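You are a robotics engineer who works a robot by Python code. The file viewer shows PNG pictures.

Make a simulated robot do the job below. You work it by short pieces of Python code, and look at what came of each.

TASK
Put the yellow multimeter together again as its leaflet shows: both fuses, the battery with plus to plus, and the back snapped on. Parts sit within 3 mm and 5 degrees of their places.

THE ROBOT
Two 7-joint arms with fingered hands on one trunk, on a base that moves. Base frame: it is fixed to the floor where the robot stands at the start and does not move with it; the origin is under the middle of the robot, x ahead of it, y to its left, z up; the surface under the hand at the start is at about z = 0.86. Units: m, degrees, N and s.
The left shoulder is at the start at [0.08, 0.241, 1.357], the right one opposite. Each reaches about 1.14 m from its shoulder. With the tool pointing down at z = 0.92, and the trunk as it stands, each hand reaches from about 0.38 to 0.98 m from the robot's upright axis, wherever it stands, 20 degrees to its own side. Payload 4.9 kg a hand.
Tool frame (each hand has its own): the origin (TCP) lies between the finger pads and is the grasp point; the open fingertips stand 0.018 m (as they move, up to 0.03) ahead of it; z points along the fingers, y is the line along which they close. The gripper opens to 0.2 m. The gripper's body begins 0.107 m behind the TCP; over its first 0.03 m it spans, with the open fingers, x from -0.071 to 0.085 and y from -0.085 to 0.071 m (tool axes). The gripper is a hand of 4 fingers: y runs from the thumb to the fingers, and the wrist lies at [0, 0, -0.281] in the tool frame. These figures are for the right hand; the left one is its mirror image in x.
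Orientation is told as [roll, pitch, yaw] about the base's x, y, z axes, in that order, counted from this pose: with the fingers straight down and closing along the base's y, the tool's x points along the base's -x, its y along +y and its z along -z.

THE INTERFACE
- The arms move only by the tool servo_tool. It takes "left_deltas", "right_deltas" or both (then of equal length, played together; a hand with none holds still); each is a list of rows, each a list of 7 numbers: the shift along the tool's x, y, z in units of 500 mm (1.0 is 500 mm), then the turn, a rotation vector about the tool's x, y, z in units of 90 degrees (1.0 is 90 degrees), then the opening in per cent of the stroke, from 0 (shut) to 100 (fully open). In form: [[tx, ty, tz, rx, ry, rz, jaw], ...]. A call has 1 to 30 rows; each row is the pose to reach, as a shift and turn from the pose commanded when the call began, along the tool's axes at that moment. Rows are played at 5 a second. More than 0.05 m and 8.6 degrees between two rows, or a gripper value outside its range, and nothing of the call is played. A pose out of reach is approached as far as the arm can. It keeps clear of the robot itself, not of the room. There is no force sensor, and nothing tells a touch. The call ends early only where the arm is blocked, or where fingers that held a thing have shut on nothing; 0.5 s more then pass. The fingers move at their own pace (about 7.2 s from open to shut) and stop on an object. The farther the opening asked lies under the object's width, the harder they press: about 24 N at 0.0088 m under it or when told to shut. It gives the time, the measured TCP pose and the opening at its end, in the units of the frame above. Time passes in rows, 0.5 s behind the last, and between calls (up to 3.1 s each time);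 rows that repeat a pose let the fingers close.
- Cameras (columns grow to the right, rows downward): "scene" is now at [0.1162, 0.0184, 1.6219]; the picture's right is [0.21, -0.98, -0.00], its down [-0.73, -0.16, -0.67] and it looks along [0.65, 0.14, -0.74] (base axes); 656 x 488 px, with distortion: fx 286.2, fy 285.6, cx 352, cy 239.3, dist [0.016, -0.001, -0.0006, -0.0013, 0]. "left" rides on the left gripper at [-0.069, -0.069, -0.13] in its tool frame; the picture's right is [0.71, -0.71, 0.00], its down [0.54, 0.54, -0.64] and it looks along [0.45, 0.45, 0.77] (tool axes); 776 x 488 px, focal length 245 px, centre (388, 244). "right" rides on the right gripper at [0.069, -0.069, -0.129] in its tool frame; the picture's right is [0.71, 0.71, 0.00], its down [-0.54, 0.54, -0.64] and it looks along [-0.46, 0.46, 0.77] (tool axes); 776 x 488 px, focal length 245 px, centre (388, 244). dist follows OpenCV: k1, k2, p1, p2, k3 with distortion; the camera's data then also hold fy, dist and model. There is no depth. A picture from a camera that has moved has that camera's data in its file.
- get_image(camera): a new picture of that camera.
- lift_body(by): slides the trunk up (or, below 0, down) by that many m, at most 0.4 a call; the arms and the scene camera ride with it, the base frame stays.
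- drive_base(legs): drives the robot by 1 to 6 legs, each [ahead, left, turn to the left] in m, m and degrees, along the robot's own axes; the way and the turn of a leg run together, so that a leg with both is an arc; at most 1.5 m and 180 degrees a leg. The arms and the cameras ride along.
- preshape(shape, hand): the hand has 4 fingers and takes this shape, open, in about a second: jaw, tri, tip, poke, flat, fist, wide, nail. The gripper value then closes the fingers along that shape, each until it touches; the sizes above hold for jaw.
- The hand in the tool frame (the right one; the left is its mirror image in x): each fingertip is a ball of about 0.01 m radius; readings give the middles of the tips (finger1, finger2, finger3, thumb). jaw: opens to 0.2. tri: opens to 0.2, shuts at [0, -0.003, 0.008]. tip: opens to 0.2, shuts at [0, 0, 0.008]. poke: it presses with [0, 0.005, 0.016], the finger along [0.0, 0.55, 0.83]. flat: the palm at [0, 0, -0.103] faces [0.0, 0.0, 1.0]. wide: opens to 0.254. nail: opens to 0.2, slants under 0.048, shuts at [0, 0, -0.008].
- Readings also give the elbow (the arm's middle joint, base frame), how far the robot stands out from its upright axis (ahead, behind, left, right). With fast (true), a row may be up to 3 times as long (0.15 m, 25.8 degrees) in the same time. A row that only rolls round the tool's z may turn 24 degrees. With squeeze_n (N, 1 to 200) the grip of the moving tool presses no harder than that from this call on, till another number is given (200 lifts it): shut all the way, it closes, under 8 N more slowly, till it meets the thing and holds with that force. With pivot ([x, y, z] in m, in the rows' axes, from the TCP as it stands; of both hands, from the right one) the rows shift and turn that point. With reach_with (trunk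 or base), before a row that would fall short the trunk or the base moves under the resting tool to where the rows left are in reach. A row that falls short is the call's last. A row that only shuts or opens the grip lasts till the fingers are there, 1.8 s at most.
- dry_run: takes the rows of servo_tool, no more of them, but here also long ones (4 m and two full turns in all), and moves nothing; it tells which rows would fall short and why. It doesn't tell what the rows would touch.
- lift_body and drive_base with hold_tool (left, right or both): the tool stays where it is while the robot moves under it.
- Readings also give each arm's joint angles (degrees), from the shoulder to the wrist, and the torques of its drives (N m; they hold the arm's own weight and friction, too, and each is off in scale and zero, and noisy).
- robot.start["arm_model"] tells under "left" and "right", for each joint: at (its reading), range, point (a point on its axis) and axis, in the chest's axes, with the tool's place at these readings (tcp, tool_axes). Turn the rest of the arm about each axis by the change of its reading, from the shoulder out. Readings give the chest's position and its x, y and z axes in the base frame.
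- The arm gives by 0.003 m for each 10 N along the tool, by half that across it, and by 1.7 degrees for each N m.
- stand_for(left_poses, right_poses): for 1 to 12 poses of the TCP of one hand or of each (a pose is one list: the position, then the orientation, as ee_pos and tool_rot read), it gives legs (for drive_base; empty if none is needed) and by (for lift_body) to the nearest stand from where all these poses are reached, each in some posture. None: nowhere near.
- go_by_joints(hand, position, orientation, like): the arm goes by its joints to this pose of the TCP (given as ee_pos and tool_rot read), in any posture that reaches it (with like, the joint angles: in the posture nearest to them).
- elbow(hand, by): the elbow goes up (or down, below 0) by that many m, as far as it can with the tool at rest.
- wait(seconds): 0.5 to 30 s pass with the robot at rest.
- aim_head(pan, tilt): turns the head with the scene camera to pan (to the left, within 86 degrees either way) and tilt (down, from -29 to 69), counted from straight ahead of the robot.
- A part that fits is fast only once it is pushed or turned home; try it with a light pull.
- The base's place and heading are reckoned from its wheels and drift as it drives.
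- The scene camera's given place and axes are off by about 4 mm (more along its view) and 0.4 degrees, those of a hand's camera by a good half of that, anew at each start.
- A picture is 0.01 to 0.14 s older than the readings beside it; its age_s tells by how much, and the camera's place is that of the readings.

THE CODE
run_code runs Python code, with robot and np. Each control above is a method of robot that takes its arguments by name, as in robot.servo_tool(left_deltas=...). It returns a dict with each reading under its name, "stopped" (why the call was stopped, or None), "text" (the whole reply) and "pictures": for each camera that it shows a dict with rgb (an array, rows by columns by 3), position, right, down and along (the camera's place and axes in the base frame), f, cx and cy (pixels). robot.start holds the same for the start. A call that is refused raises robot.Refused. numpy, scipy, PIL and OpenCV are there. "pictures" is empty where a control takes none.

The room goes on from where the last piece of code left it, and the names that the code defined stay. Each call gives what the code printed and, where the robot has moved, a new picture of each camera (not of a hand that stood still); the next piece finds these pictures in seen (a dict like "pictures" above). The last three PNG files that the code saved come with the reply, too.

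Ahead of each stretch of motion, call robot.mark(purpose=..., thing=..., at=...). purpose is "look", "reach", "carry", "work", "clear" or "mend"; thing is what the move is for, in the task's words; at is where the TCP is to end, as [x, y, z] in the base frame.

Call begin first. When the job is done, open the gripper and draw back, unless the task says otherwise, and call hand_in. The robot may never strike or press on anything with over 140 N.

Request:
begin()

```text
The code runs in /workdir/runs/start0.
time_s: 0.0
left_ee_pos: [0.3692, 0.6604, 1.1937]
left_tool_rot: [0.0, 0.1, 0.0]
left_width: 0.1998
left_shape: jaw
left_fingertips: [[-0.11, 0.0007, 0.0077], [-0.0001, 0.1095, 0.0081], [0.11, -0.0002, 0.0082], [-0.0005, -0.1098, 0.0081]]
left_joint angles: [0.6, 94.0, 76.4, 117.4, -99.7, -100.2, -29.3]
left_joint torques: [1.22, 26.32, -14.35, -1.77, -0.14, 0.08, 0.12]
left_elbow: [0.5246, 0.2857, 1.3982]
right_ee_pos: [0.6793, -0.0596, 1.1656]
right_tool_rot: [-0.1, 0.2, 0.0]
right_width: 0.2
right_shape: jaw
right_fingertips: [[0.1087, -0.0003, 0.0083], [-0.0007, 0.1091, 0.0082], [-0.1089, -0.0001, 0.0078], [-0.0001, -0.1097, 0.0079]]
right_joint angles: [25.0, 77.8, -65.5, 98.0, 80.0, -115.4, -22.0]
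right_joint torques: [-0.08, 34.5, 14.76, 2.35, -0.1, 0.03, 0.04]
right_elbow: [0.4953, -0.3909, 1.2786]
trunk travel left (down, up): [-0.375, 0.465]
robot x, y, heading: [-0.0023, 0.0028, 0.1]
stands out: [0.8, 0.3, 0.781, 0.478]
chest position: [0.0074, 0.0012, 1.357]
chest axes: [[1.0, 0.0, -0.005], [0.0, 1.0, -0.0009], [0.005, 0.0009, 1.0]]
head pan, tilt: [12.2, 47.6]
at 0 s; pictures: scene, right, left
```

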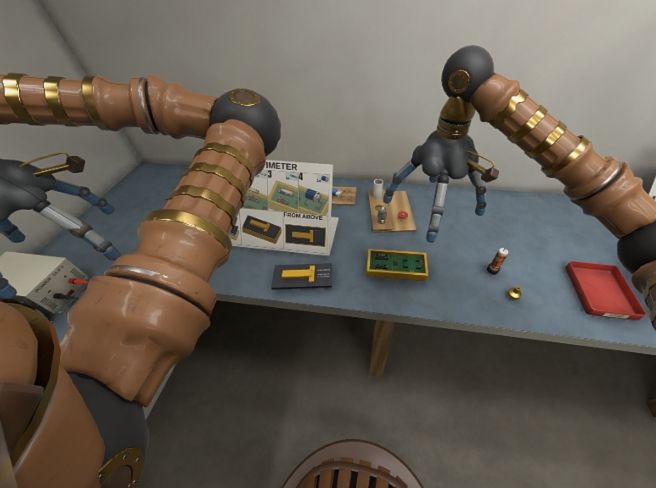

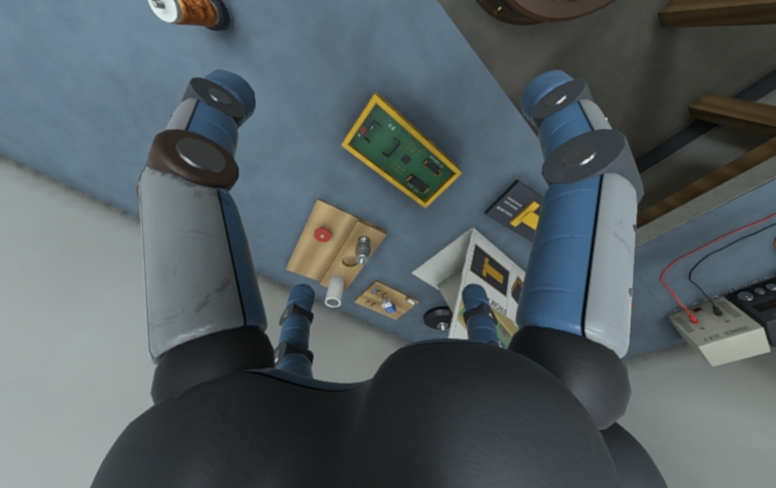

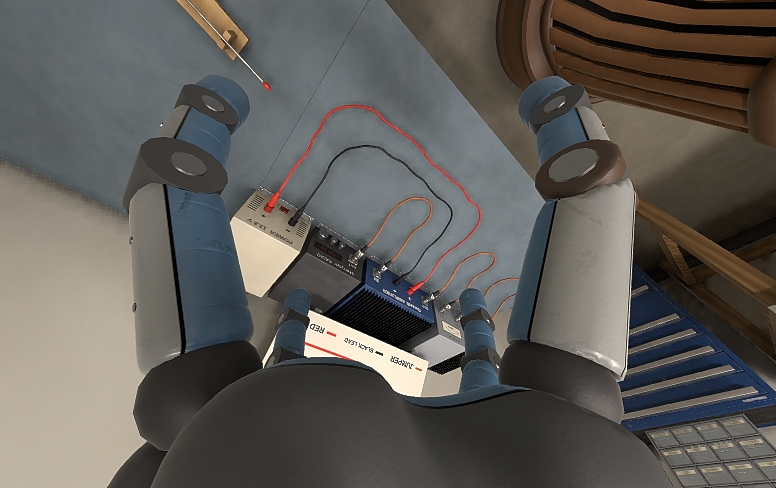

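```python
from PIL import Image
import cv2, json
print(robot.start.keys())
print(robot.start['text'] if 'text' in robot.start else '')
P=robot.start['pictures']
for k,v in P.items():
    print(k,{a:(b if a!='rgb' else b.shape) for a,b in v.items()})
def crop(p,box,s,name):
    im=Image.fromarray(p['rgb'] if isinstance(p,dict) else p).crop(box)
    im=im.resize((int(im.width*s),int(im.height*s)),Image.LANCZOS); im.save(name)
crop(P['scene'],(220,150,440,300),5,'a.png')
crop(P['right'],(270,80,550,350),4,'b.png')
print(robot.start['arm_model'])
```

```text
dict_keys(['stopped', 'text', 'time_s', 'left_ee_pos', 'left_tool_rot', 'left_width', 'left_shape', 'left_fingertips', 'left_joint angles', 'left_joint torques', 'left_elbow', 'right_ee_pos', 'right_tool_rot', 'right_width', 'right_shape', 'right_fingertips', 'right_joint angles', 'right_joint torques', 'right_elbow', 'trunk travel left (down, up)', 'robot x, y, heading', 'stands out', 'chest position', 'chest axes', 'head pan, tilt', 'pictures', 'arm_model'])
time_s: 0.0
left_ee_pos: [0.3692, 0.6604, 1.1937]
left_tool_rot: [0.0, 0.1, 0.0]
left_width: 0.1998
left_shape: jaw
left_fingertips: [[-0.11, 0.0007, 0.0077], [-0.0001, 0.1095, 0.0081], [0.11, -0.0002, 0.0082], [-0.0005, -0.1098, 0.0081]]
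left_joint angles: [0.6, 94.0, 76.4, 117.4, -99.7, -100.2, -29.3]
left_joint torques: [1.22, 26.32, -14.35, -1.77, -0.14, 0.08, 0.12]
left_elbow: [0.5246, 0.2857, 1.3982]
right_ee_pos: [0.6793, -0.0596, 1.1656]
right_tool_rot: [-0.1, 0.2, 0.0]
right_width: 0.2
right_shape: jaw
right_fingertips: [[0.1087, -0.0003, 0.0083], [-0.0007, 0.1091, 0.0082], [-0.1089, -0.0001, 0.0078], [-0.0001, -0.1097, 0.0079]]
right_joint angles: [25.0, 77.8, -65.5, 98.0, 80.0, -115.4, -22.0]
right_joint torques: [-0.08, 34.5, 14.76, 2.35, -0.1, 0.03, 0.04]
right_elbow: [0.4953, -0.3909, 1.2786]
trunk travel left (down, up): [-0.375, 0.465]
robot x, y, heading: [-0.0023, 0.0028, 0.1]
stands out: [0.8, 0.3, 0.781, 0.478]
chest position: [0.0074, 0.0012, 1.357]
chest axes: [[1.0, 0.0, -0.005], [0.0, 1.0, -0.0009], [0.005, 0.0009, 1.0]]
head pan, tilt: [12.2, 47.6]
scene {'position': array([0.1162, 0.0184, 1.6219]), 'right': array([ 2.114e-01, -9.774e-01, -1.000e-04]), 'down': array([-0.7256, -0.1568, -0.67  ]), 'along': array([ 0.6549,  0.1417, -0.7423]), 'f': 286.2, 'cx': 352.0, 'cy': 239.3, 'fy': 285.6, 'dist': array([ 0.016 , -0.001 , -0.0006, -0.0013,  0.    ]), 'model': 'radial', 'age_s': 0.1, 'rgb': (488, 656, 3)}
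right {'position': array([ 0.61  , -0.1277,  1.2954]), 'right': array([-7.079e-01,  7.063e-01, -2.000e-04]), 'down': array([0.5413, 0.5426, 0.6422]), 'along': array([ 0.4536,  0.4546, -0.7664]), 'f': 245.0, 'cx': 388.0, 'cy': 244.0, 'age_s': 0.09, 'rgb': (488, 776, 3)}
left {'position': array([0.4368, 0.5899, 1.3228]), 'right': array([-0.7065, -0.7078,  0.0015]), 'down': array([-0.5412,  0.5416,  0.6433]), 'along': array([-0.456 ,  0.4537, -0.7656]), 'f': 245.0, 'cx': 388.0, 'cy': 244.0, 'age_s': 0.082, 'rgb': (488, 776, 3)}
{'left': {'at': [0.59, 93.99, 76.42, 117.38, -99.71, -100.25, -29.3], 'range': [[-107.0, 107.0], [-66.0, 124.0], [-147.0, 147.0], [2.0, 147.0], [-164.0, 164.0], [-115.0, 115.0], [-172.0, 172.0]], 'point': [[0.0726, 0.2395, 0.1111], [0.0732, 0.2397, 0.0007], [0.207, 0.241, 0.0108], [0.518, 0.2845, 0.0438], [0.4903, 0.4167, 0.0741], [0.3547, 0.6575, 0.1231], [0.3553, 0.6576, 0.0531]], 'axis': [[-0.005, -0.0009, 1.0], [0.0103, -0.9999, -0.0009], [-0.9972, -0.0102, -0.0746], [-0.07, -0.2365, 0.9691], [0.4831, -0.858, -0.1745], [0.8721, 0.4893, 0.0084], [-0.009, -0.0011, 1.0]], 'slides': [False, False, False, False, False, False, False], 'tcp': [0.3572, 0.6578, -0.1576], 'tool_axes': [[-1.0, 0.0001, -0.009], [0.0001, 1.0, 0.0011], [0.009, 0.0011, -1.0]]}, 'right': {'at': [25.02, 77.8, -65.53, 98.04, 80.01, -115.43, -21.97], 'range': [[-107.0, 107.0], [-66.0, 124.0], [-147.0, 147.0], [2.0, 147.0], [-164.0, 164.0], [-115.0, 115.0], [-172.0, 172.0]], 'point': [[0.0726, -0.2423, 0.1106], [0.0732, -0.2422, 0.0003], [0.1922, -0.2977, -0.0275], [0.4889, -0.3944, -0.0755], [0.572, -0.2962, -0.0244], [0.6657, -0.0611, 0.0971], [0.6663, -0.061, 0.0271]], 'axis': [[0.005, 0.0009, -1.0], [-0.4229, -0.9062, -0.003], [0.8868, -0.4132, -0.2072], [-0.0054, -0.4575, 0.8892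], [0.3337, 0.8374, 0.4329], [0.9275, -0.3738, 0.0083], [0.0091, 0.0005, -1.0]], 'slides': [False, False, False, False, False, False, False], 'tcp': [0.6682, -0.0609, -0.1836], 'tool_axes': [[-1.0, -0.0003, -0.0091], [-0.0003, 1.0, 0.0005], [0.0091, 0.0005, -1.0]]}}
at 0 s; pictures: a.png, b.png
```

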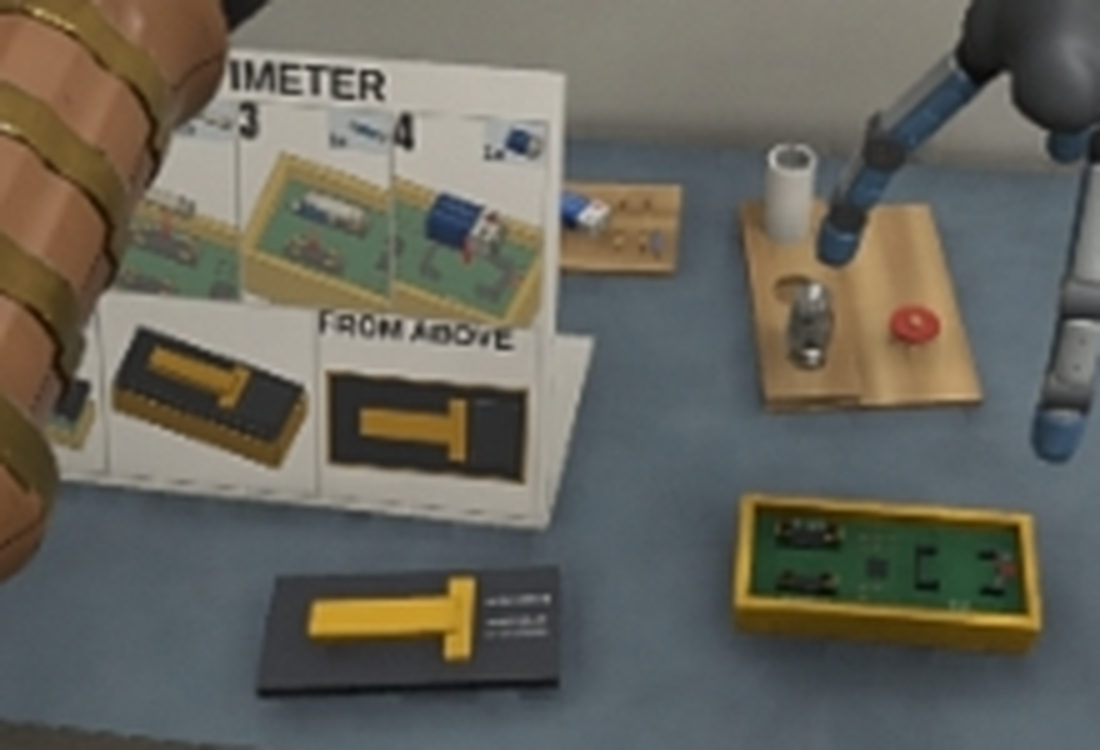

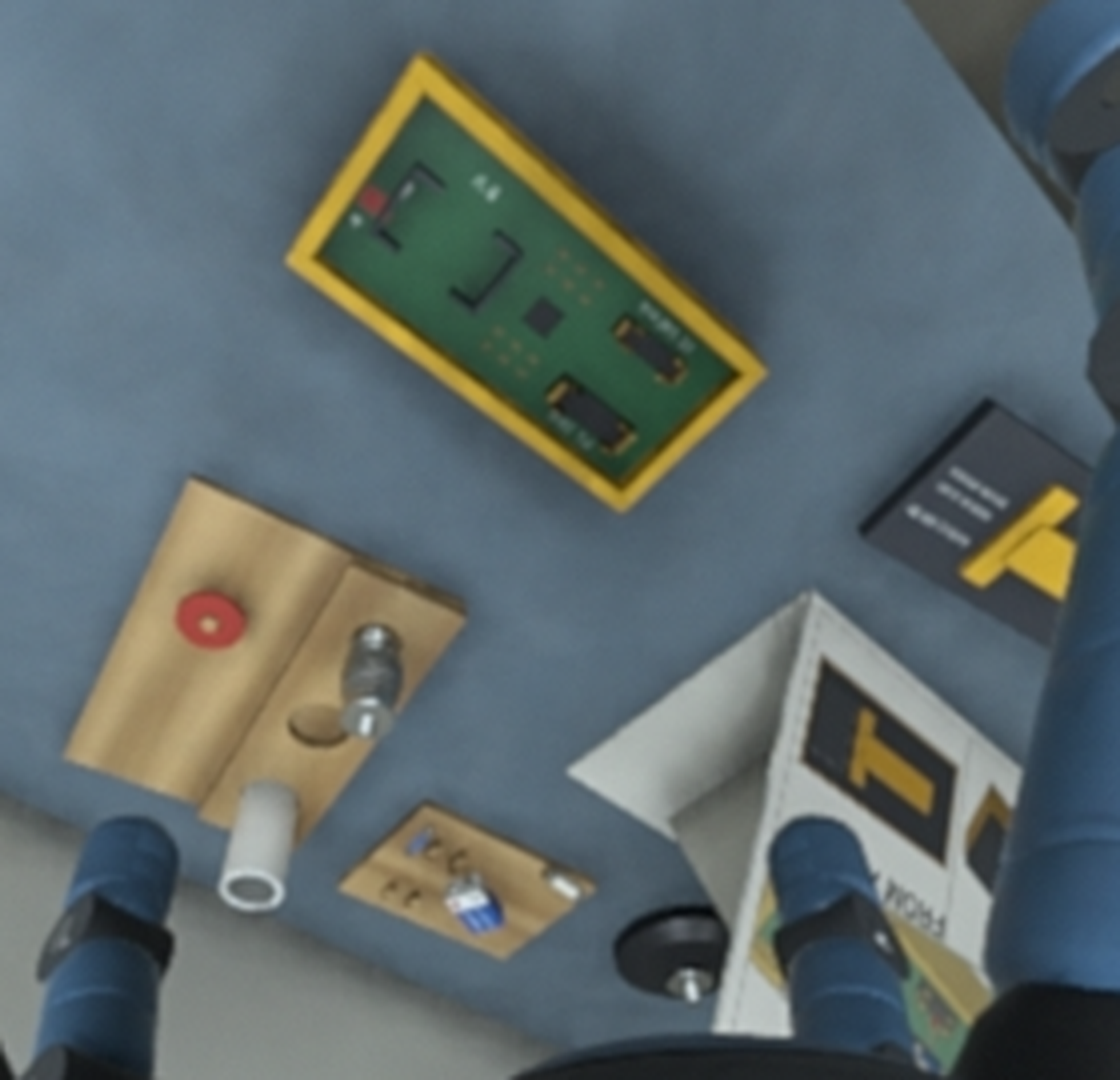

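```python
from scipy.spatial.transform import Rotation as Rot
def ray(p,u,v):
    f=p['f']; fy=p.get('fy',f)
    if 'dist' in p and p['dist'] is not None:
        K=np.array([[f,0,p['cx']],[0,fy,p['cy']],[0,0,1]])
        x,y=cv2.undistortPoints(np.array([[[u,v]]],float),K,np.array(p['dist']))[0,0]
    else:
        x=(u-p['cx'])/f; y=(v-p['cy'])/fy
    d=np.array(p['along'])+x*np.array(p['right'])+y*np.array(p['down'])
    return np.array(p['position']),d/np.linalg.norm(d)
def onz(p,u,v,z):
    o,d=ray(p,u,v); return o+d*(z-o[2])/d[2]
def proj(p,X):
    X=np.atleast_2d(X)-np.array(p['position'])
    c=np.stack([X@p['right'],X@p['down'],X@p['along']],1)
    f=p['f']; fy=p.get('fy',f)
    K=np.array([[f,0,p['cx']],[0,fy,p['cy']],[0,0,1]])
    d=np.array(p['dist']) if 'dist' in p else np.zeros(5)
    return cv2.projectPoints(c,np.zeros(3),np.zeros(3),K,d)[0][:,0]
def tri(*obs):
    A=np.zeros((3,3));b=np.zeros(3);R=[]
    for p,u,v in obs:
        o,d=ray(p,u,v); M=np.eye(3)-np.outer(d,d); A+=M;b+=M@o;R.append((o,M))
    X=np.linalg.solve(A,b)
    return X,[round(float(np.linalg.norm(M@(X-o))),4) for o,M in R]
np.set_printoptions(precision=4,suppress=True)
S=P['scene'];Rr=P['right']
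sa=lambda x,y:(220+x/5-.5,150+y/5-.5); rb=lambda x,y:(270+x/4-.5,80+y/4-.5)
for n,a,b in [('m far left',(742,493),(622,513)),('m far right',(1034,512),(287,262)),('m near right',(1042,626),(421,54)),('m near left',(733,604),(768,373)),
 ('board near right',(676,271),(427,801)),('board far right',(683,185),(338,888)),('leaflet corner',(546,527),(811,591)),('leaf back',(594,338),(567,771)),('back far right',(558,567),(862,532)),('back near right',(558,682),(990,400)),('batt',(583,212),(472,905)),('fuse',(656,243),(421,842)),('tube top',(791,158),(252,888)),('plug top',(813,285),(367,722)),('red',(915,324),(210,620))]:
    print(n,tri((S,*sa(*a)),(Rr,*rb(*b))))
crop(Rr,(340,265,470,345),9,'a.png')
crop(S,(0,0,656,488),2,'b.png')
```

```text
m far left (array([0.735 , 0.0981, 0.8899]), [0.0007, 0.0007])
m far right (array([ 0.7514, -0.091 ,  0.9001]), [0.0022, 0.0022])
m near right (array([ 0.664 , -0.1008,  0.8947]), [0.0015, 0.0015])
m near left (array([0.6451, 0.0882, 0.8885]), [0.0013, 0.0013])
board near right (array([0.9731, 0.1925, 0.8655]), [0.0008, 0.0008])
board far right (array([1.0833, 0.2097, 0.8664]), [0.0002, 0.0002])
leaflet corner (array([0.7028, 0.2273, 0.8589]), [0.0007, 0.0007])
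leaf back (array([0.893 , 0.2408, 0.858 ]), [0.0006, 0.0006])
back far right (array([0.6625, 0.2067, 0.869 ]), [0.0007, 0.0007])
back near right (array([0.581 , 0.1862, 0.8641]), [0.0012, 0.0012])
batt (array([1.0195, 0.281 , 0.8759]), [0.0007, 0.0007])
fuse (array([1.0032, 0.2157, 0.8672]), [0.0003, 0.0003])
tube top (array([1.0354, 0.1144, 0.9431]), [0.0008, 0.0008])
plug top (array([0.8881, 0.0752, 0.9433]), [0.0026, 0.0026])
red (array([0.9376, 0.0001, 0.8791]), [0.0003, 0.0003])
at 0 s; pictures: a.png, b.png
```

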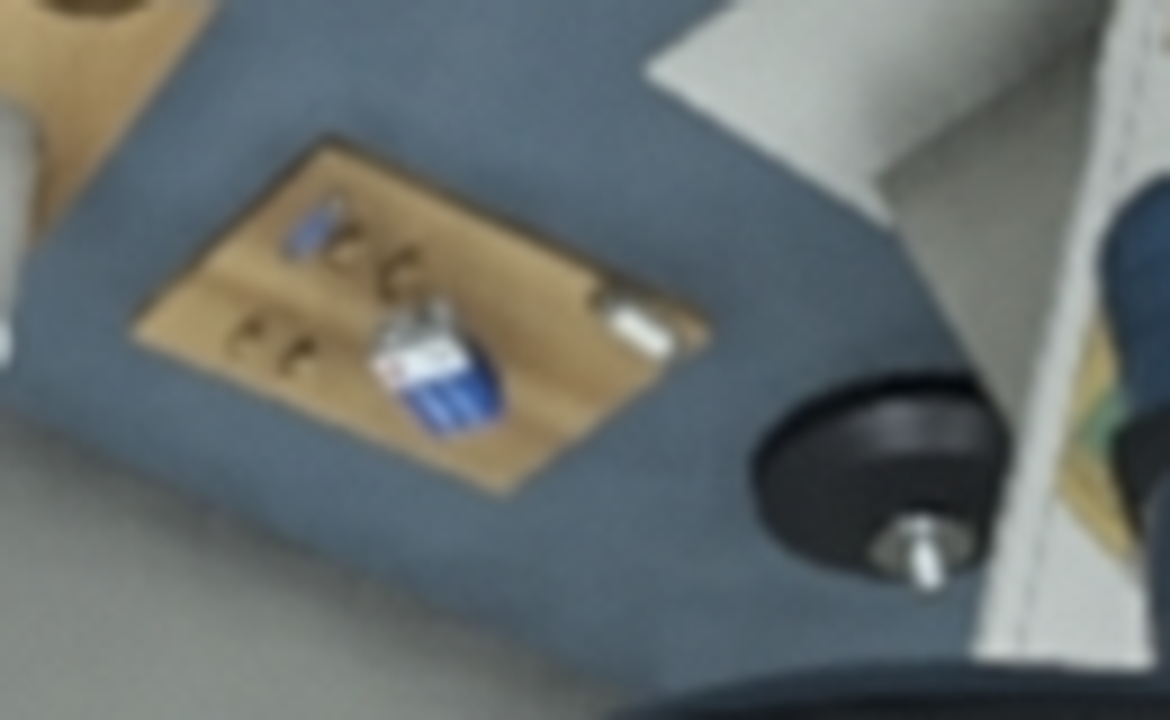

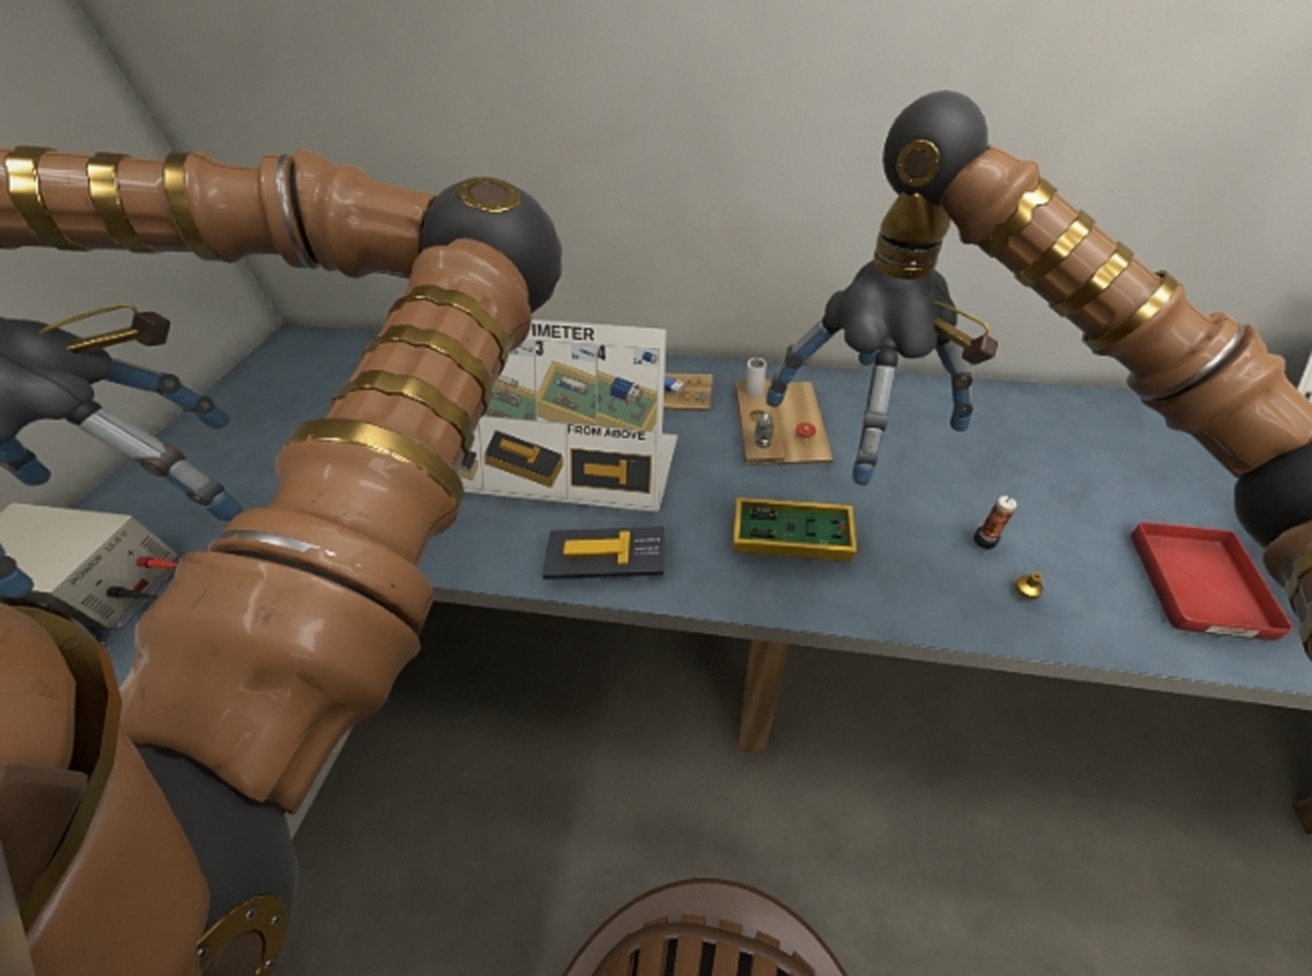

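```python
h=lambda x,y:(x/2-.25,y/2-.25)
for n,uv in [('edge',(440,590)),('edge',(800,632)),('edge',(1300,697)),('far',(720,358)),('far',(1200,398)),('corner',(283,324)),('side edge',(345,735)),('side edge',(293,825))]:
    print(n,onz(S,*h(*uv),0.86))
print('leg foot',onz(S,*h(752,752),0.0))
L=P['left']
for uv in [(385,0),(535,185),(0,158),(125,215),(370,0),(255,190),(267,86),(185,0)]: print('L',uv,onz(L,*uv,0.86))
# leaflet ridge
o,d=ray(S,*sa(565,73)); t=(0.798-o[0])/d[0]; print('ridge',o+d*t)
ra=lambda x,y:(340+x/9-.5,265+y/9-.5)
for n,uv,z in [('bf',(605,305),.87),('bf',(675,355),.87),('sf',(338,203),.868),('sf',(288,255),.868),('c',(712,335),.866),('c',(505,495),.866),('mag',(900,480),.875),('mag top',(928,585),.92)]:
    print(n,onz(Rr,*ra(*uv),z))
r=robot.stand_for(left_poses=[[1.003,0.216,0.87,0,0,5],[0.97,0.33,0.87,0,0,-95],[1.02,0.28,0.88,0,0,-120],[1.0,0.25,1.1,0,0,-90],[0.67,0.05,0.875,0,0,-85],[0.7,-0.05,0.88,0,0,-85],[0.61,0.28,0.88,0,0,-75]])
print(r['text'])
```

```text
edge [0.481  0.5083 0.86  ]
edge [ 0.5263 -0.0339  0.86  ]
edge [ 0.5747 -0.6871  0.86  ]
far [1.1495 0.2067 0.86  ]
far [ 1.2184 -0.7752  0.86  ]
corner [1.0583 1.2299 0.86  ]
side edge [0.2639 0.5161 0.86  ]
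side edge [0.164  0.5117 0.86  ]
leg foot [ 0.6153 -0.0033  0.    ]
L (385, 0) [0.467  0.5646 0.86  ]
L (535, 185) [0.0596 0.5389 0.86  ]
L (0, 158) [0.834  1.2347 0.86  ]
L (125, 215) [0.6379 1.2206 0.86  ]
L (370, 0) [0.4812 0.5788 0.86  ]
L (255, 190) [0.4607 0.9561 0.86  ]
L (267, 86) [0.5316 0.7678 0.86  ]
L (185, 0) [0.6566 0.7546 0.86  ]
ridge [0.798  0.2229 1.1575]
bf [0.9644 0.3012 0.87  ]
bf [0.9657 0.3357 0.87  ]
sf [0.9895 0.2113 0.868 ]
sf [1.0178 0.2172 0.868 ]
c [0.9539 0.3405 0.866 ]
c [1.062  0.3585 0.866 ]
mag [0.9534 0.4348 0.875 ]
mag top [0.9455 0.427  0.92  ]
legs: [[0.3, -0.15, 0.0]]
by: 0.0
at 0 s; pictures: scene
```

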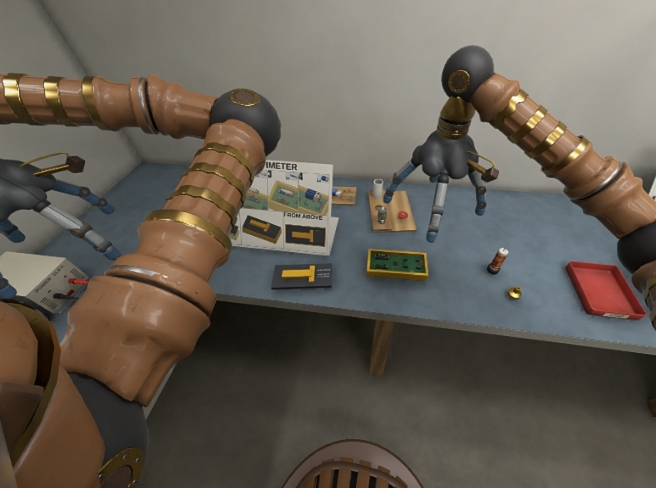

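```python
from PIL import ImageDraw
def ortho(p,c,half,z,res=0.0002,name=None,grid=0.01,ang=0):
    # top view: up = +x (turned by ang), left = +y
    hx,hy=half if hasattr(half,'__len__') else (half,half)
    H=int(2*hx/res);W=int(2*hy/res)
    a=hx-(np.arange(H)+.5)*res; b=hy-(np.arange(W)+.5)*res
    A,B=np.meshgrid(a,b,indexing='ij'); ca,sn=np.cos(np.radians(ang)),np.sin(np.radians(ang))
    X=np.stack([c[0]+A*ca-B*sn,c[1]+A*sn+B*ca,np.full_like(A,z)],-1).reshape(-1,3)
    uv=fproj(p,X).reshape(H,W,2).astype(np.float32)
    im=Image.fromarray(cv2.remap(p['rgb'],uv[...,0],uv[...,1],cv2.INTER_CUBIC))
    d=ImageDraw.Draw(im)
    if grid:
        for k in range(-int(hx/grid),int(hx/grid)+1):
            y=(hx-k*grid)/res; d.line([(0,y),(12,y)],fill=(255,255,0)); d.text((14,y-5),'%d'%round(k*grid*1000),fill=(255,255,0))
        for k in range(-int(hy/grid),int(hy/grid)+1):
            x=(hy-k*grid)/res; d.line([(x,0),(x,12)],fill=(255,255,0)); d.text((x-6,14),'%d'%round(k*grid*1000),fill=(255,255,0))
    if name: im.save(name)
    return im
def fproj(p,X):
    X=np.atleast_2d(X)-np.array(p['position'])
    zc=X@p['along']; x=X@p['right']/zc; y=X@p['down']/zc
    if 'dist' in p:
        k1,k2,p1,p2,k3=p['dist']; r2=x*x+y*y; s=1+k1*r2+k2*r2*r2
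        x,y=x*s+2*p1*x*y+p2*(r2+2*x*x), y*s+p1*(r2+2*y*y)+2*p2*x*y
    return np.stack([p['cx']+p['f']*x,p['cy']+p.get('fy',p['f'])*y],1)
for n,a,b in [('chip',(877,568),(542,317)),('red',(1005,569),(372,200)),('F1',(809,534),(592,414)),('F2',(806,582),(650,349))]:
    print(n,tri((S,*sa(*a)),(Rr,*rb(*b))))
ortho(Rr,(0.70,0.0),(0.06,0.11),0.878,name='a.png',ang=5.3)
ortho(Rr,(1.02,0.27),(0.16,0.16),0.868,res=0.0003,name='b.png',grid=0.02)
crop(Rr,(0,0,776,488),1.8,'c.png')
```

```text
chip (array([0.6999, 0.0031, 0.8795]), [0.0017, 0.0017])
red (array([ 0.7167, -0.0788,  0.8785]), [0.0011, 0.0011])
F1 (array([0.7123, 0.0496, 0.887 ]), [0.0012, 0.0012])
F2 (array([0.6757, 0.0459, 0.8831]), [0.0011, 0.0011])
at 0 s; pictures: a.png, b.png, c.png
```

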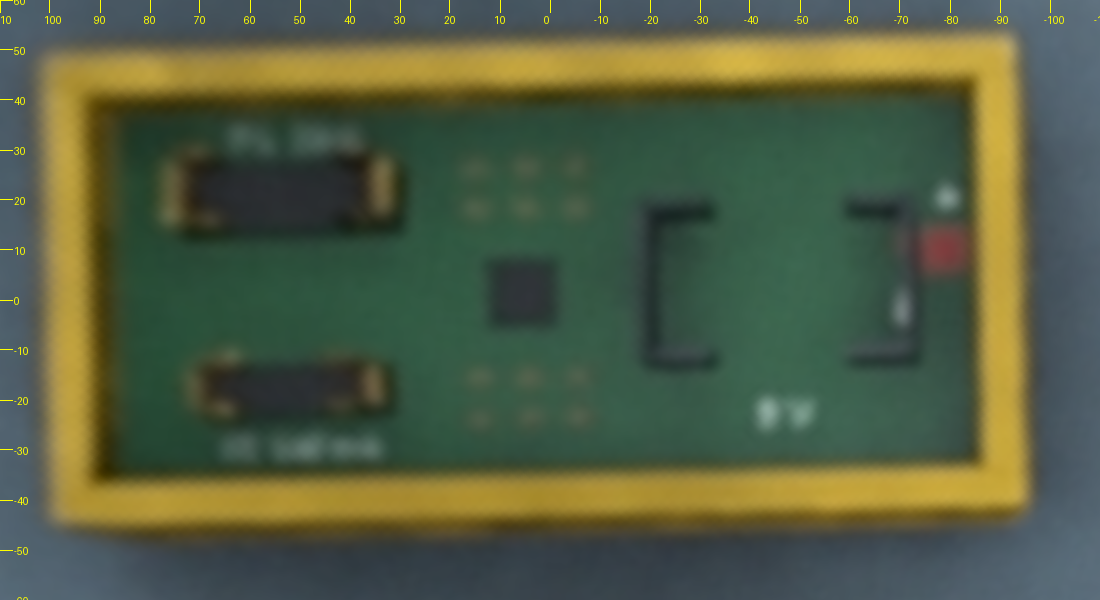

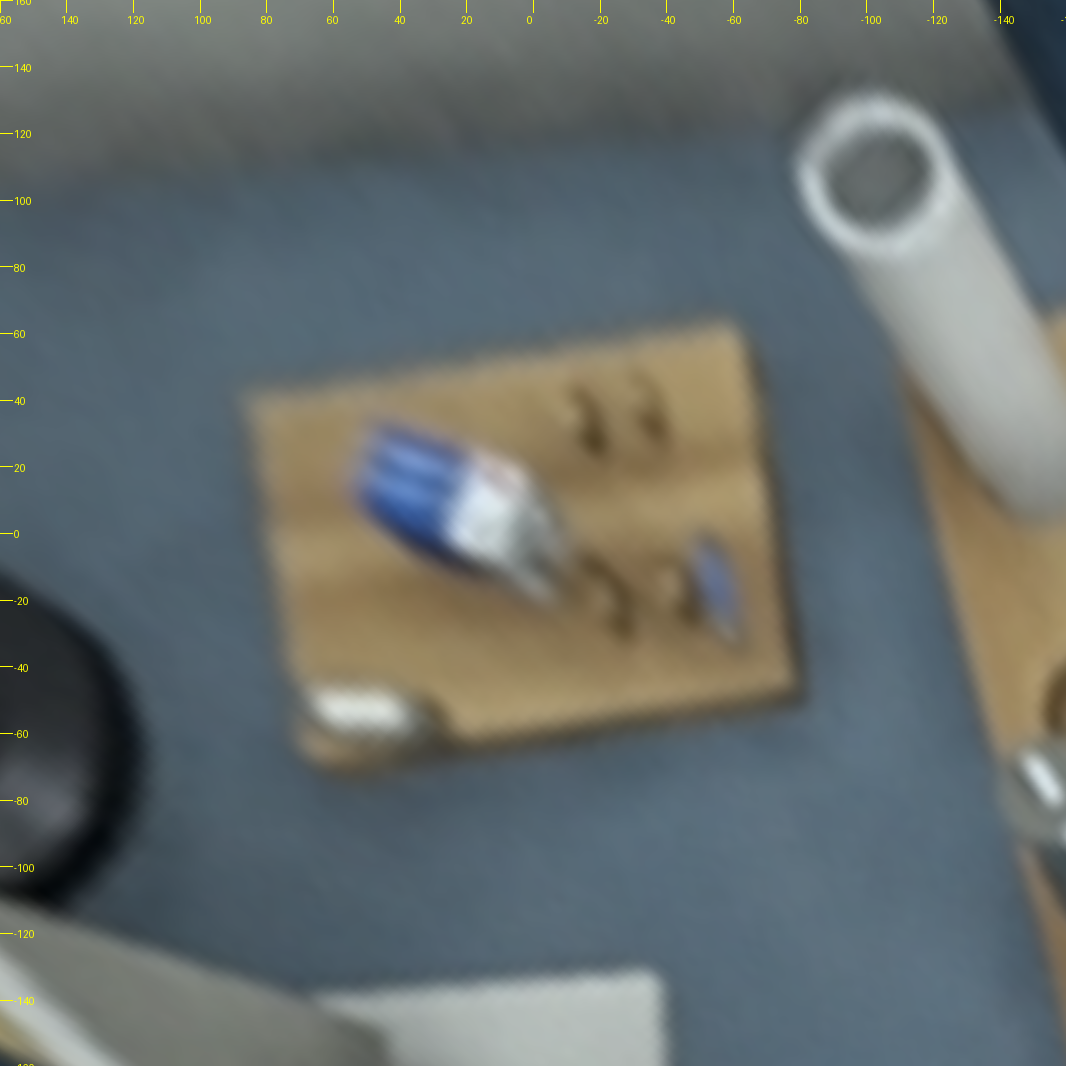

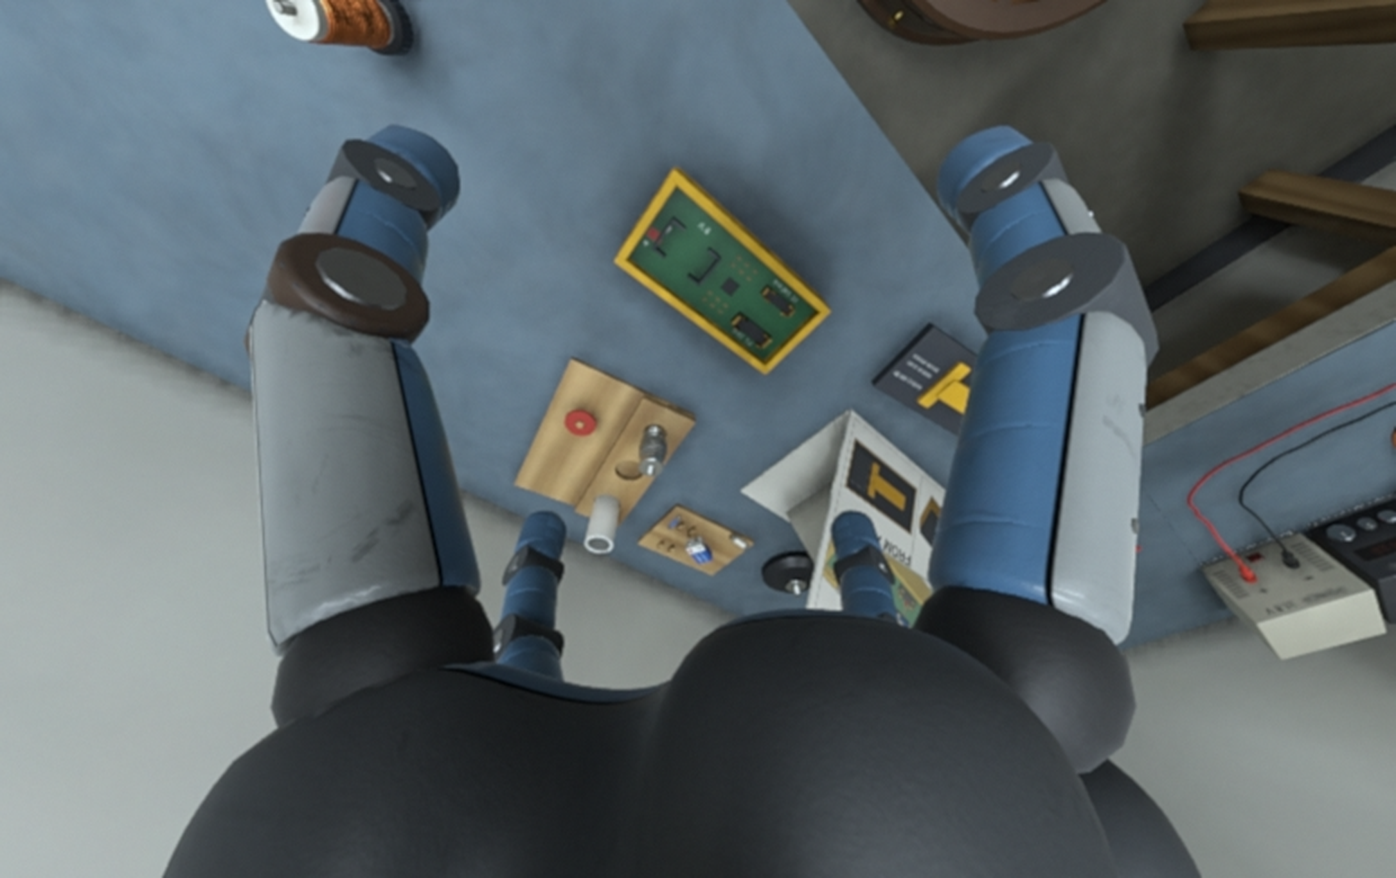

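```python
from scipy.optimize import least_squares
AM=robot.start['arm_model']
R0=np.diag([-1.,1,-1])
def Rof(rpy): return Rot.from_euler('xyz',rpy,degrees=True).as_matrix()@R0
def rpyof(R): return Rot.from_matrix(R@R0).as_euler('xyz',degrees=True)
def fk(hand,q,cp,cR):
    m=AM[hand]; R=np.eye(3); t=np.zeros(3); pts=[]
    for i in range(7):
        p=np.array(m['point'][i]); a=np.array(m['axis'][i]); a=a/np.linalg.norm(a)
        pts.append(R@p+t)
        Ri=Rot.from_rotvec(a*np.radians(q[i]-m['at'][i])).as_matrix()
        t=R@(p-Ri@p)+t; R=R@Ri
    tcp=R@np.array(m['tcp'])+t; T=R@np.array(m['tool_axes']).T
    return cp+cR@tcp,cR@T,np.array([cp+cR@p for p in pts])
def chest(bx,by,hd,lift=0):
    R=Rot.from_euler('z',hd,degrees=True).as_matrix()
    return np.array([bx,by,1.357+lift])+R@np.array([0.0097,-0.0016,0]),R
def ik(hand,pos,R,cp,cR,q3,q0=None):
    m=AM[hand]; rg=np.array(m['range']); idx=[0,1,3,4,5,6]
    q0=np.array(m['at'] if q0 is None else q0,float); q0=np.clip(q0,rg[:,0]+.1,rg[:,1]-.1)
    def full(x): q=np.zeros(7); q[idx]=x; q[2]=q3; return q
    def res(x):
        p,T,_=fk(hand,full(x),cp,cR); return np.r_[p-pos,0.3*Rot.from_matrix(T@R.T).as_rotvec()]
    s=least_squares(res,q0[idx],bounds=(rg[idx,0],rg[idx,1]))
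    return full(s.x),np.linalg.norm(s.fun)
ridge=np.array([[0.798,0.228,1.157]])+np.linspace(0,0.4,21)[:,None]*np.array([[-0.07,0.997,0]])
def clear(pts):
    seg=pts[3]+np.linspace(0,1,40)[:,None]*(pts[5]-pts[3])
    return np.min(np.linalg.norm(seg[:,None]-ridge[None],axis=2))
tg={'sf':([1.003,.215,.872],15),'bf':([.965,.32,.872],88),'bf-':([.965,.32,.872],-92),'bat':([1.02,.285,.876],66),'F2':([.675,.05,.888],96),'F2-':([.675,.05,.888],-84),'B':([.707,-.045,.89],96),'Bup':([.707,-.045,1.05],96),'back':([.6,.28,.88],104)}
for st in [(0.2,0.0,30,0),(0.2,0.05,30,0),(0.22,0.08,20,0)]:
    print(st); cp,cR=chest(*st)
    for n,(p,yw) in tg.items():
        for q3 in (-60,-90):
            q,e=ik('right',np.array(p),Rof([0,0,yw]),cp,cR,q3)
            print('  ',n,q.round(0),round(e,3),round(clear(fk('right',q,cp,cR)[2]),3))
```

```text
(0.2, 0.0, 30, 0)
   sf [  28.   53.  -60.   71.   45. -101.  -47.] 0.0 0.175
   sf [ 33.  70. -90.  71.  72. -84. -36.] 0.0 0.189
   bf [  16.   57.  -60.   62.   47.  -97. -113.] 0.0 0.1
   bf [  20.   72.  -90.   62.   74.  -82. -105.] 0.0 0.12
   bf- [ 16.  57. -60.  62.  47. -97.  67.] 0.0 0.1
   bf- [ 20.  72. -90.  62.  74. -82.  75.] 0.0 0.12
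   bat [ 18.  60. -60.  56.  49. -94. -98.] 0.0 0.145
   bat [ 22.  73. -90.  56.  76. -81. -91.] 0.0 0.165
   F2 [  61.  -25.  -60.  138.  -25. -115. -172.] 0.054 0.254
   F2 [  64.   43.  -90.  128.   57. -115.  -99.] 0.065 0.173
   F2- [  67.  -29.  -60.  140.  -27. -115.   -1.] 0.05 0.267
   F2- [  64.   43.  -90.  128.   57. -115.   81.] 0.065 0.173
   B [  68.  -20.  -60.  136.  -25. -115. -172.] 0.087 0.255
   B [  81.   45.  -90.  130.   60. -115. -113.] 0.079 0.279
   Bup [  75.   64.  -60.  147.   99. -115.  -88.] 0.135 0.451
   Bup [  76.   78.  -90.  145.   83. -100.  -87.] 0.0 0.336
   back [  17.   19.  -60.  114.   21. -115. -111.] 0.055 0.183
   back [  26.   50.  -90.  115.   53. -106.  -80.] 0.0 0.171
(0.2, 0.05, 30, 0)
   sf [  34.   50.  -60.   77.   43. -103.  -49.] 0.0 0.171
   sf [ 40.  69. -90.  77.  70. -86. -37.] 0.0 0.188
   bf [  23.   53.  -60.   71.   45. -101. -114.] 0.0 0.1
   bf [  28.   70.  -90.   71.   72.  -84. -104.] 0.0 0.123
   bf- [  23.   53.  -60.   71.   45. -101.   66.] 0.0 0.1
   bf- [ 28.  70. -90.  71.  72. -84.  76.] 0.0 0.123
   bat [ 25.  56. -60.  64.  47. -98. -99.] 0.0 0.145
   bat [ 29.  72. -90.  64.  74. -83. -90.] 0.0 0.167
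   F2 [  63.  -25.  -60.  139.  -28. -115. -172.] 0.067 0.221
   F2 [  72.   45.  -90.  130.   61. -115. -104.] 0.086 0.177
   F2- [  77.  -34.  -60.  143.  -32. -115.  -15.] 0.037 0.252
   F2- [  72.   45.  -90.  130.   61. -115.   76.] 0.086 0.177
   B [  71.  -18.  -60.  135.  -26. -115. -172.] 0.113 0.219
   B [  90.   46.  -90.  131.   63. -115. -120.] 0.09 0.294
   Bup [  83.   65.  -60.  147.  101. -115.  -95.] 0.134 0.447
   Bup [  85.   77.  -90.  147.   83. -101.  -94.] 0.002 0.335
   back [  27.   -0.  -60.  125.   -0. -115. -132.] 0.068 0.223
   back [  34.   41.  -90.  122.   46. -114.  -86.] 0.0 0.182
(0.22, 0.08, 20, 0)
   sf [  23.   51.  -60.   74.   44. -102.  -50.] 0.0 0.169
   sf [ 29.  70. -90.  74.  71. -85. -39.] 0.0 0.186
   bf [  12.   54.  -60.   68.   46.  -99. -115.] 0.0 0.096
   bf [  17.   71.  -90.   68.   72.  -83. -106.] 0.0 0.118
   bf- [ 12.  54. -60.  68.  46. -99.  65.] 0.0 0.096
   bf- [ 17.  71. -90.  68.  72. -83.  74.] 0.0 0.118
   bat [  14.   58.  -60.   61.   47.  -97. -100.] 0.0 0.14
   bat [ 18.  73. -90.  61.  75. -82. -92.] 0.0 0.162
   F2 [  54.  -23.  -60.  138.  -26. -115. -172.] 0.067 0.226
   F2 [  63.   44.  -90.  129.   59. -115. -106.] 0.078 0.179
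   F2- [  67.  -32.  -60.  142.  -30. -115.  -13.] 0.042 0.257
   F2- [  63.   44.  -90.  129.   59. -115.   74.] 0.078 0.179
   B [  62.  -16.  -60.  134.  -23. -115. -172.] 0.109 0.228
   B [  80.   45.  -90.  130.   61. -115. -122.] 0.081 0.292
   Bup [  73.   65.  -60.  147.  100. -115.  -96.] 0.135 0.451
   Bup [  75.   77.  -90.  146.   83. -100.  -96.] 0.0 0.336
   back [  17.    3.  -60.  124.    3. -115. -130.] 0.067 0.218
   back [  25.   43.  -90.  121.   48. -112.  -86.] 0.0 0.183
at 0 s; pictures: none, as the robot has not moved
```

```python
tg={'bf':([.965,.32,.872],88),'bat':([1.02,.285,.876],66),'F2':([.675,.05,.888],96),'B':([.707,-.045,.89],96)}
hd=28
for sx,sy,lf in [(0.36,-0.19,0),(0.34,-0.16,0),(0.32,-0.12,0),(0.38,-0.22,0),(0.42,-0.26,0),(0.36,-0.19,-0.08),(0.32,-0.12,-0.08)]:
    o=Rot.from_euler('z',hd,degrees=True).apply([0.082,-0.243,0]); cp,cR=chest(sx-o[0],sy-o[1],hd,lf)
    print((sx,sy,lf),'base',round(sx-o[0],3),round(sy-o[1],3))
    for n,(p,yw) in tg.items():
        s=''
        for q3 in (-70,-95,-115):
            q,e=ik('right',np.array(p),Rof([0,0,yw]),cp,cR,q3)
            s+=' | q4 %4.0f q6 %4.0f e %.3f c %.3f'%(q[3],q[5],e,clear(fk('right',q,cp,cR)[2]))
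        print('  %4s'%n,s)
```

```text
(0.36, -0.19, 0) base 0.174 -0.014
    bf  | q4   49 q6  -88 e 0.000 c 0.093 | q4   49 q6  -77 e 0.000 c 0.106 | q4   49 q6  -68 e 0.000 c 0.113
   bat  | q4   40 q6  -86 e 0.000 c 0.134 | q4   40 q6  -77 e 0.000 c 0.144 | q4   40 q6  -69 e 0.000 c 0.148
    F2  | q4  134 q6 -115 e 0.056 c 0.258 | q4  129 q6 -115 e 0.011 c 0.207 | q4  130 q6  -77 e 0.000 c 0.217
     B  | q4  132 q6 -115 e 0.081 c 0.267 | q4  130 q6 -115 e 0.025 c 0.280 | q4  133 q6  -80 e 0.000 c 0.288
(0.34, -0.16, 0) base 0.154 0.016
    bf  | q4   50 q6  -89 e 0.000 c 0.086 | q4   50 q6  -78 e 0.000 c 0.101 | q4   50 q6  -68 e 0.000 c 0.108
   bat  | q4   40 q6  -86 e 0.000 c 0.126 | q4   40 q6  -77 e 0.000 c 0.137 | q4   40 q6  -69 e 0.000 c 0.142
    F2  | q4  133 q6 -115 e 0.061 c 0.248 | q4  129 q6 -115 e 0.011 c 0.208 | q4  130 q6  -77 e 0.000 c 0.217
     B  | q4  130 q6 -115 e 0.088 c 0.265 | q4  130 q6 -115 e 0.019 c 0.283 | q4  132 q6  -78 e 0.000 c 0.288
(0.32, -0.12, 0) base 0.134 0.056
    bf  | q4   53 q6  -90 e 0.000 c 0.080 | q4   53 q6  -78 e 0.000 c 0.096 | q4   53 q6  -67 e 0.000 c 0.105
   bat  | q4   42 q6  -86 e 0.000 c 0.118 | q4   42 q6  -77 e 0.000 c 0.131 | q4   42 q6  -69 e 0.000 c 0.137
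    F2  | q4  131 q6 -115 e 0.071 c 0.233 | q4  129 q6 -115 e 0.013 c 0.208 | q4  131 q6  -77 e 0.000 c 0.217
     B  | q4  127 q6 -115 e 0.095 c 0.266 | q4  129 q6 -115 e 0.012 c 0.286 | q4  131 q6  -77 e 0.000 c 0.288
(0.38, -0.22, 0) base 0.194 -0.044
    bf  | q4   47 q6  -88 e 0.000 c 0.098 | q4   47 q6  -77 e 0.000 c 0.110 | q4   47 q6  -68 e 0.000 c 0.115
   bat  | q4   39 q6  -85 e 0.000 c 0.140 | q4   39 q6  -77 e 0.000 c 0.150 | q4   39 q6  -70 e 0.000 c 0.153
    F2  | q4  135 q6 -115 e 0.053 c 0.269 | q4  129 q6 -115 e 0.008 c 0.209 | q4  130 q6  -76 e 0.000 c 0.217
     B  | q4  133 q6 -115 e 0.072 c 0.275 | q4  130 q6 -115 e 0.029 c 0.276 | q4  134 q6  -80 e 0.000 c 0.288
(0.42, -0.26, 0) base 0.234 -0.084
    bf  | q4   47 q6  -88 e 0.000 c 0.109 | q4   47 q6  -77 e 0.000 c 0.120 | q4   47 q6  -68 e 0.000 c 0.124
   bat  | q4   41 q6  -86 e 0.000 c 0.155 | q4   41 q6  -77 e 0.000 c 0.164 | q4   41 q6  -69 e 0.000 c 0.167
    F2  | q4  136 q6 -115 e 0.052 c 0.278 | q4  129 q6 -115 e 0.006 c 0.210 | q4  129 q6  -76 e 0.000 c 0.217
     B  | q4  135 q6 -115 e 0.058 c 0.283 | q4  131 q6 -115 e 0.038 c 0.267 | q4  135 q6  -82 e 0.000 c 0.288
(0.36, -0.19, -0.08) base 0.174 -0.014
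    bf  | q4   55 q6  -94 e 0.000 c 0.101 | q4   55 q6  -82 e 0.000 c 0.110 | q4   55 q6  -71 e 0.000 c 0.114
   bat  | q4   47 q6  -92 e 0.000 c 0.143 | q4   47 q6  -82 e 0.000 c 0.151 | q4   47 q6  -73 e 0.000 c 0.153
    F2  | q4  125 q6 -115 e 0.120 c 0.203 | q4  135 q6 -105 e 0.000 c 0.217 | q4  135 q6  -64 e 0.000 c 0.217
     B  | q4  128 q6 -115 e 0.132 c 0.328 | q4  138 q6 -108 e 0.000 c 0.288 | q4  138 q6  -64 e 0.000 c 0.288
(0.32, -0.12, -0.08) base 0.134 0.056
    bf  | q4   59 q6  -95 e 0.000 c 0.089 | q4   59 q6  -82 e 0.000 c 0.100 | q4   59 q6  -70 e 0.000 c 0.105
   bat  | q4   49 q6  -93 e 0.000 c 0.127 | q4   49 q6  -82 e 0.000 c 0.137 | q4   49 q6  -72 e 0.000 c 0.140
    F2  | q4  125 q6 -115 e 0.122 c 0.224 | q4  135 q6 -105 e 0.000 c 0.217 | q4  135 q6  -64 e 0.000 c 0.217
     B  | q4  125 q6 -115 e 0.121 c 0.338 | q4  135 q6 -105 e 0.000 c 0.288 | q4  135 q6  -64 e 0.000 c 0.288
at 0 s; pictures: none, as the robot has not moved
```

```python
last=robot.start
def show(r,hand='right'):
    global last; last=r
    print('t',r['time_s'],'stopped',r['stopped'])
    for k in ('ee_pos','tool_rot','width','fingertips','joint angles','joint torques','elbow'): print(' ',k,np.array(r[hand+'_'+k]).tolist())
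    print('  base',r['robot x, y, heading'],'chest',r['chest position'])
robot.mark(purpose='reach',thing='small fuse',at=[1.003,0.215,0.872])
r=robot.preshape(shape='nail',hand='right'); show(r); print(r['text'])
```

```text
t 0.9 stopped None
  ee_pos [0.6789, -0.0599, 1.1658]
  tool_rot [-0.1, 0.2, 0.0]
  width 0.2
  fingertips [[0.1434, 0.0, -0.0107], [-0.0007, 0.1091, 0.0082], [-0.1438, 0.0003, -0.0115], [-0.0001, -0.1097, 0.0079]]
  joint angles [25.0, 77.8, -65.5, 98.1, 80.1, -115.5, -21.9]
  joint torques [-0.44, 33.97, 15.08, 2.34, -0.26, -0.07, 0.07]
  elbow [0.4953, -0.3909, 1.2786]
  base [-0.0023, 0.0028, 0.1] chest [0.0074, 0.0012, 1.357]
time_s: 0.9
left_ee_pos: [0.3695, 0.6602, 1.1936]
left_tool_rot: [-0.1, 0.1, 0.0]
left_width: 0.1998
left_shape: jaw
left_fingertips: [[-0.11, 0.0007, 0.0077], [-0.0001, 0.1095, 0.0081], [0.11, -0.0002, 0.0082], [-0.0005, -0.1098, 0.0081]]
left_joint angles: [0.6, 94.0, 76.4, 117.3, -99.7, -100.3, -29.2]
left_joint torques: [1.28, 26.61, -14.31, -1.71, -0.14, 0.16, 0.04]
left_elbow: [0.5259, 0.286, 1.3993]
right_ee_pos: [0.6789, -0.0599, 1.1658]
right_tool_rot: [-0.1, 0.2, 0.0]
right_width: 0.2
right_shape: nail
right_fingertips: [[0.1434, 0.0, -0.0107], [-0.0007, 0.1091, 0.0082], [-0.1438, 0.0003, -0.0115], [-0.0001, -0.1097, 0.0079]]
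right_joint angles: [25.0, 77.8, -65.5, 98.1, 80.1, -115.5, -21.9]
right_joint torques: [-0.44, 33.97, 15.08, 2.34, -0.26, -0.07, 0.07]
right_elbow: [0.4953, -0.3909, 1.2786]
trunk travel left (down, up): [-0.375, 0.465]
robot x, y, heading: [-0.0023, 0.0028, 0.1]
stands out: [0.837, 0.3, 0.781, 0.478]
chest position: [0.0074, 0.0012, 1.357]
chest axes: [[1.0, 0.0, -0.005], [0.0, 1.0, -0.001], [0.005, 0.001, 1.0]]
head pan, tilt: [12.2, 47.6]
at 1 s; pictures: scene
```

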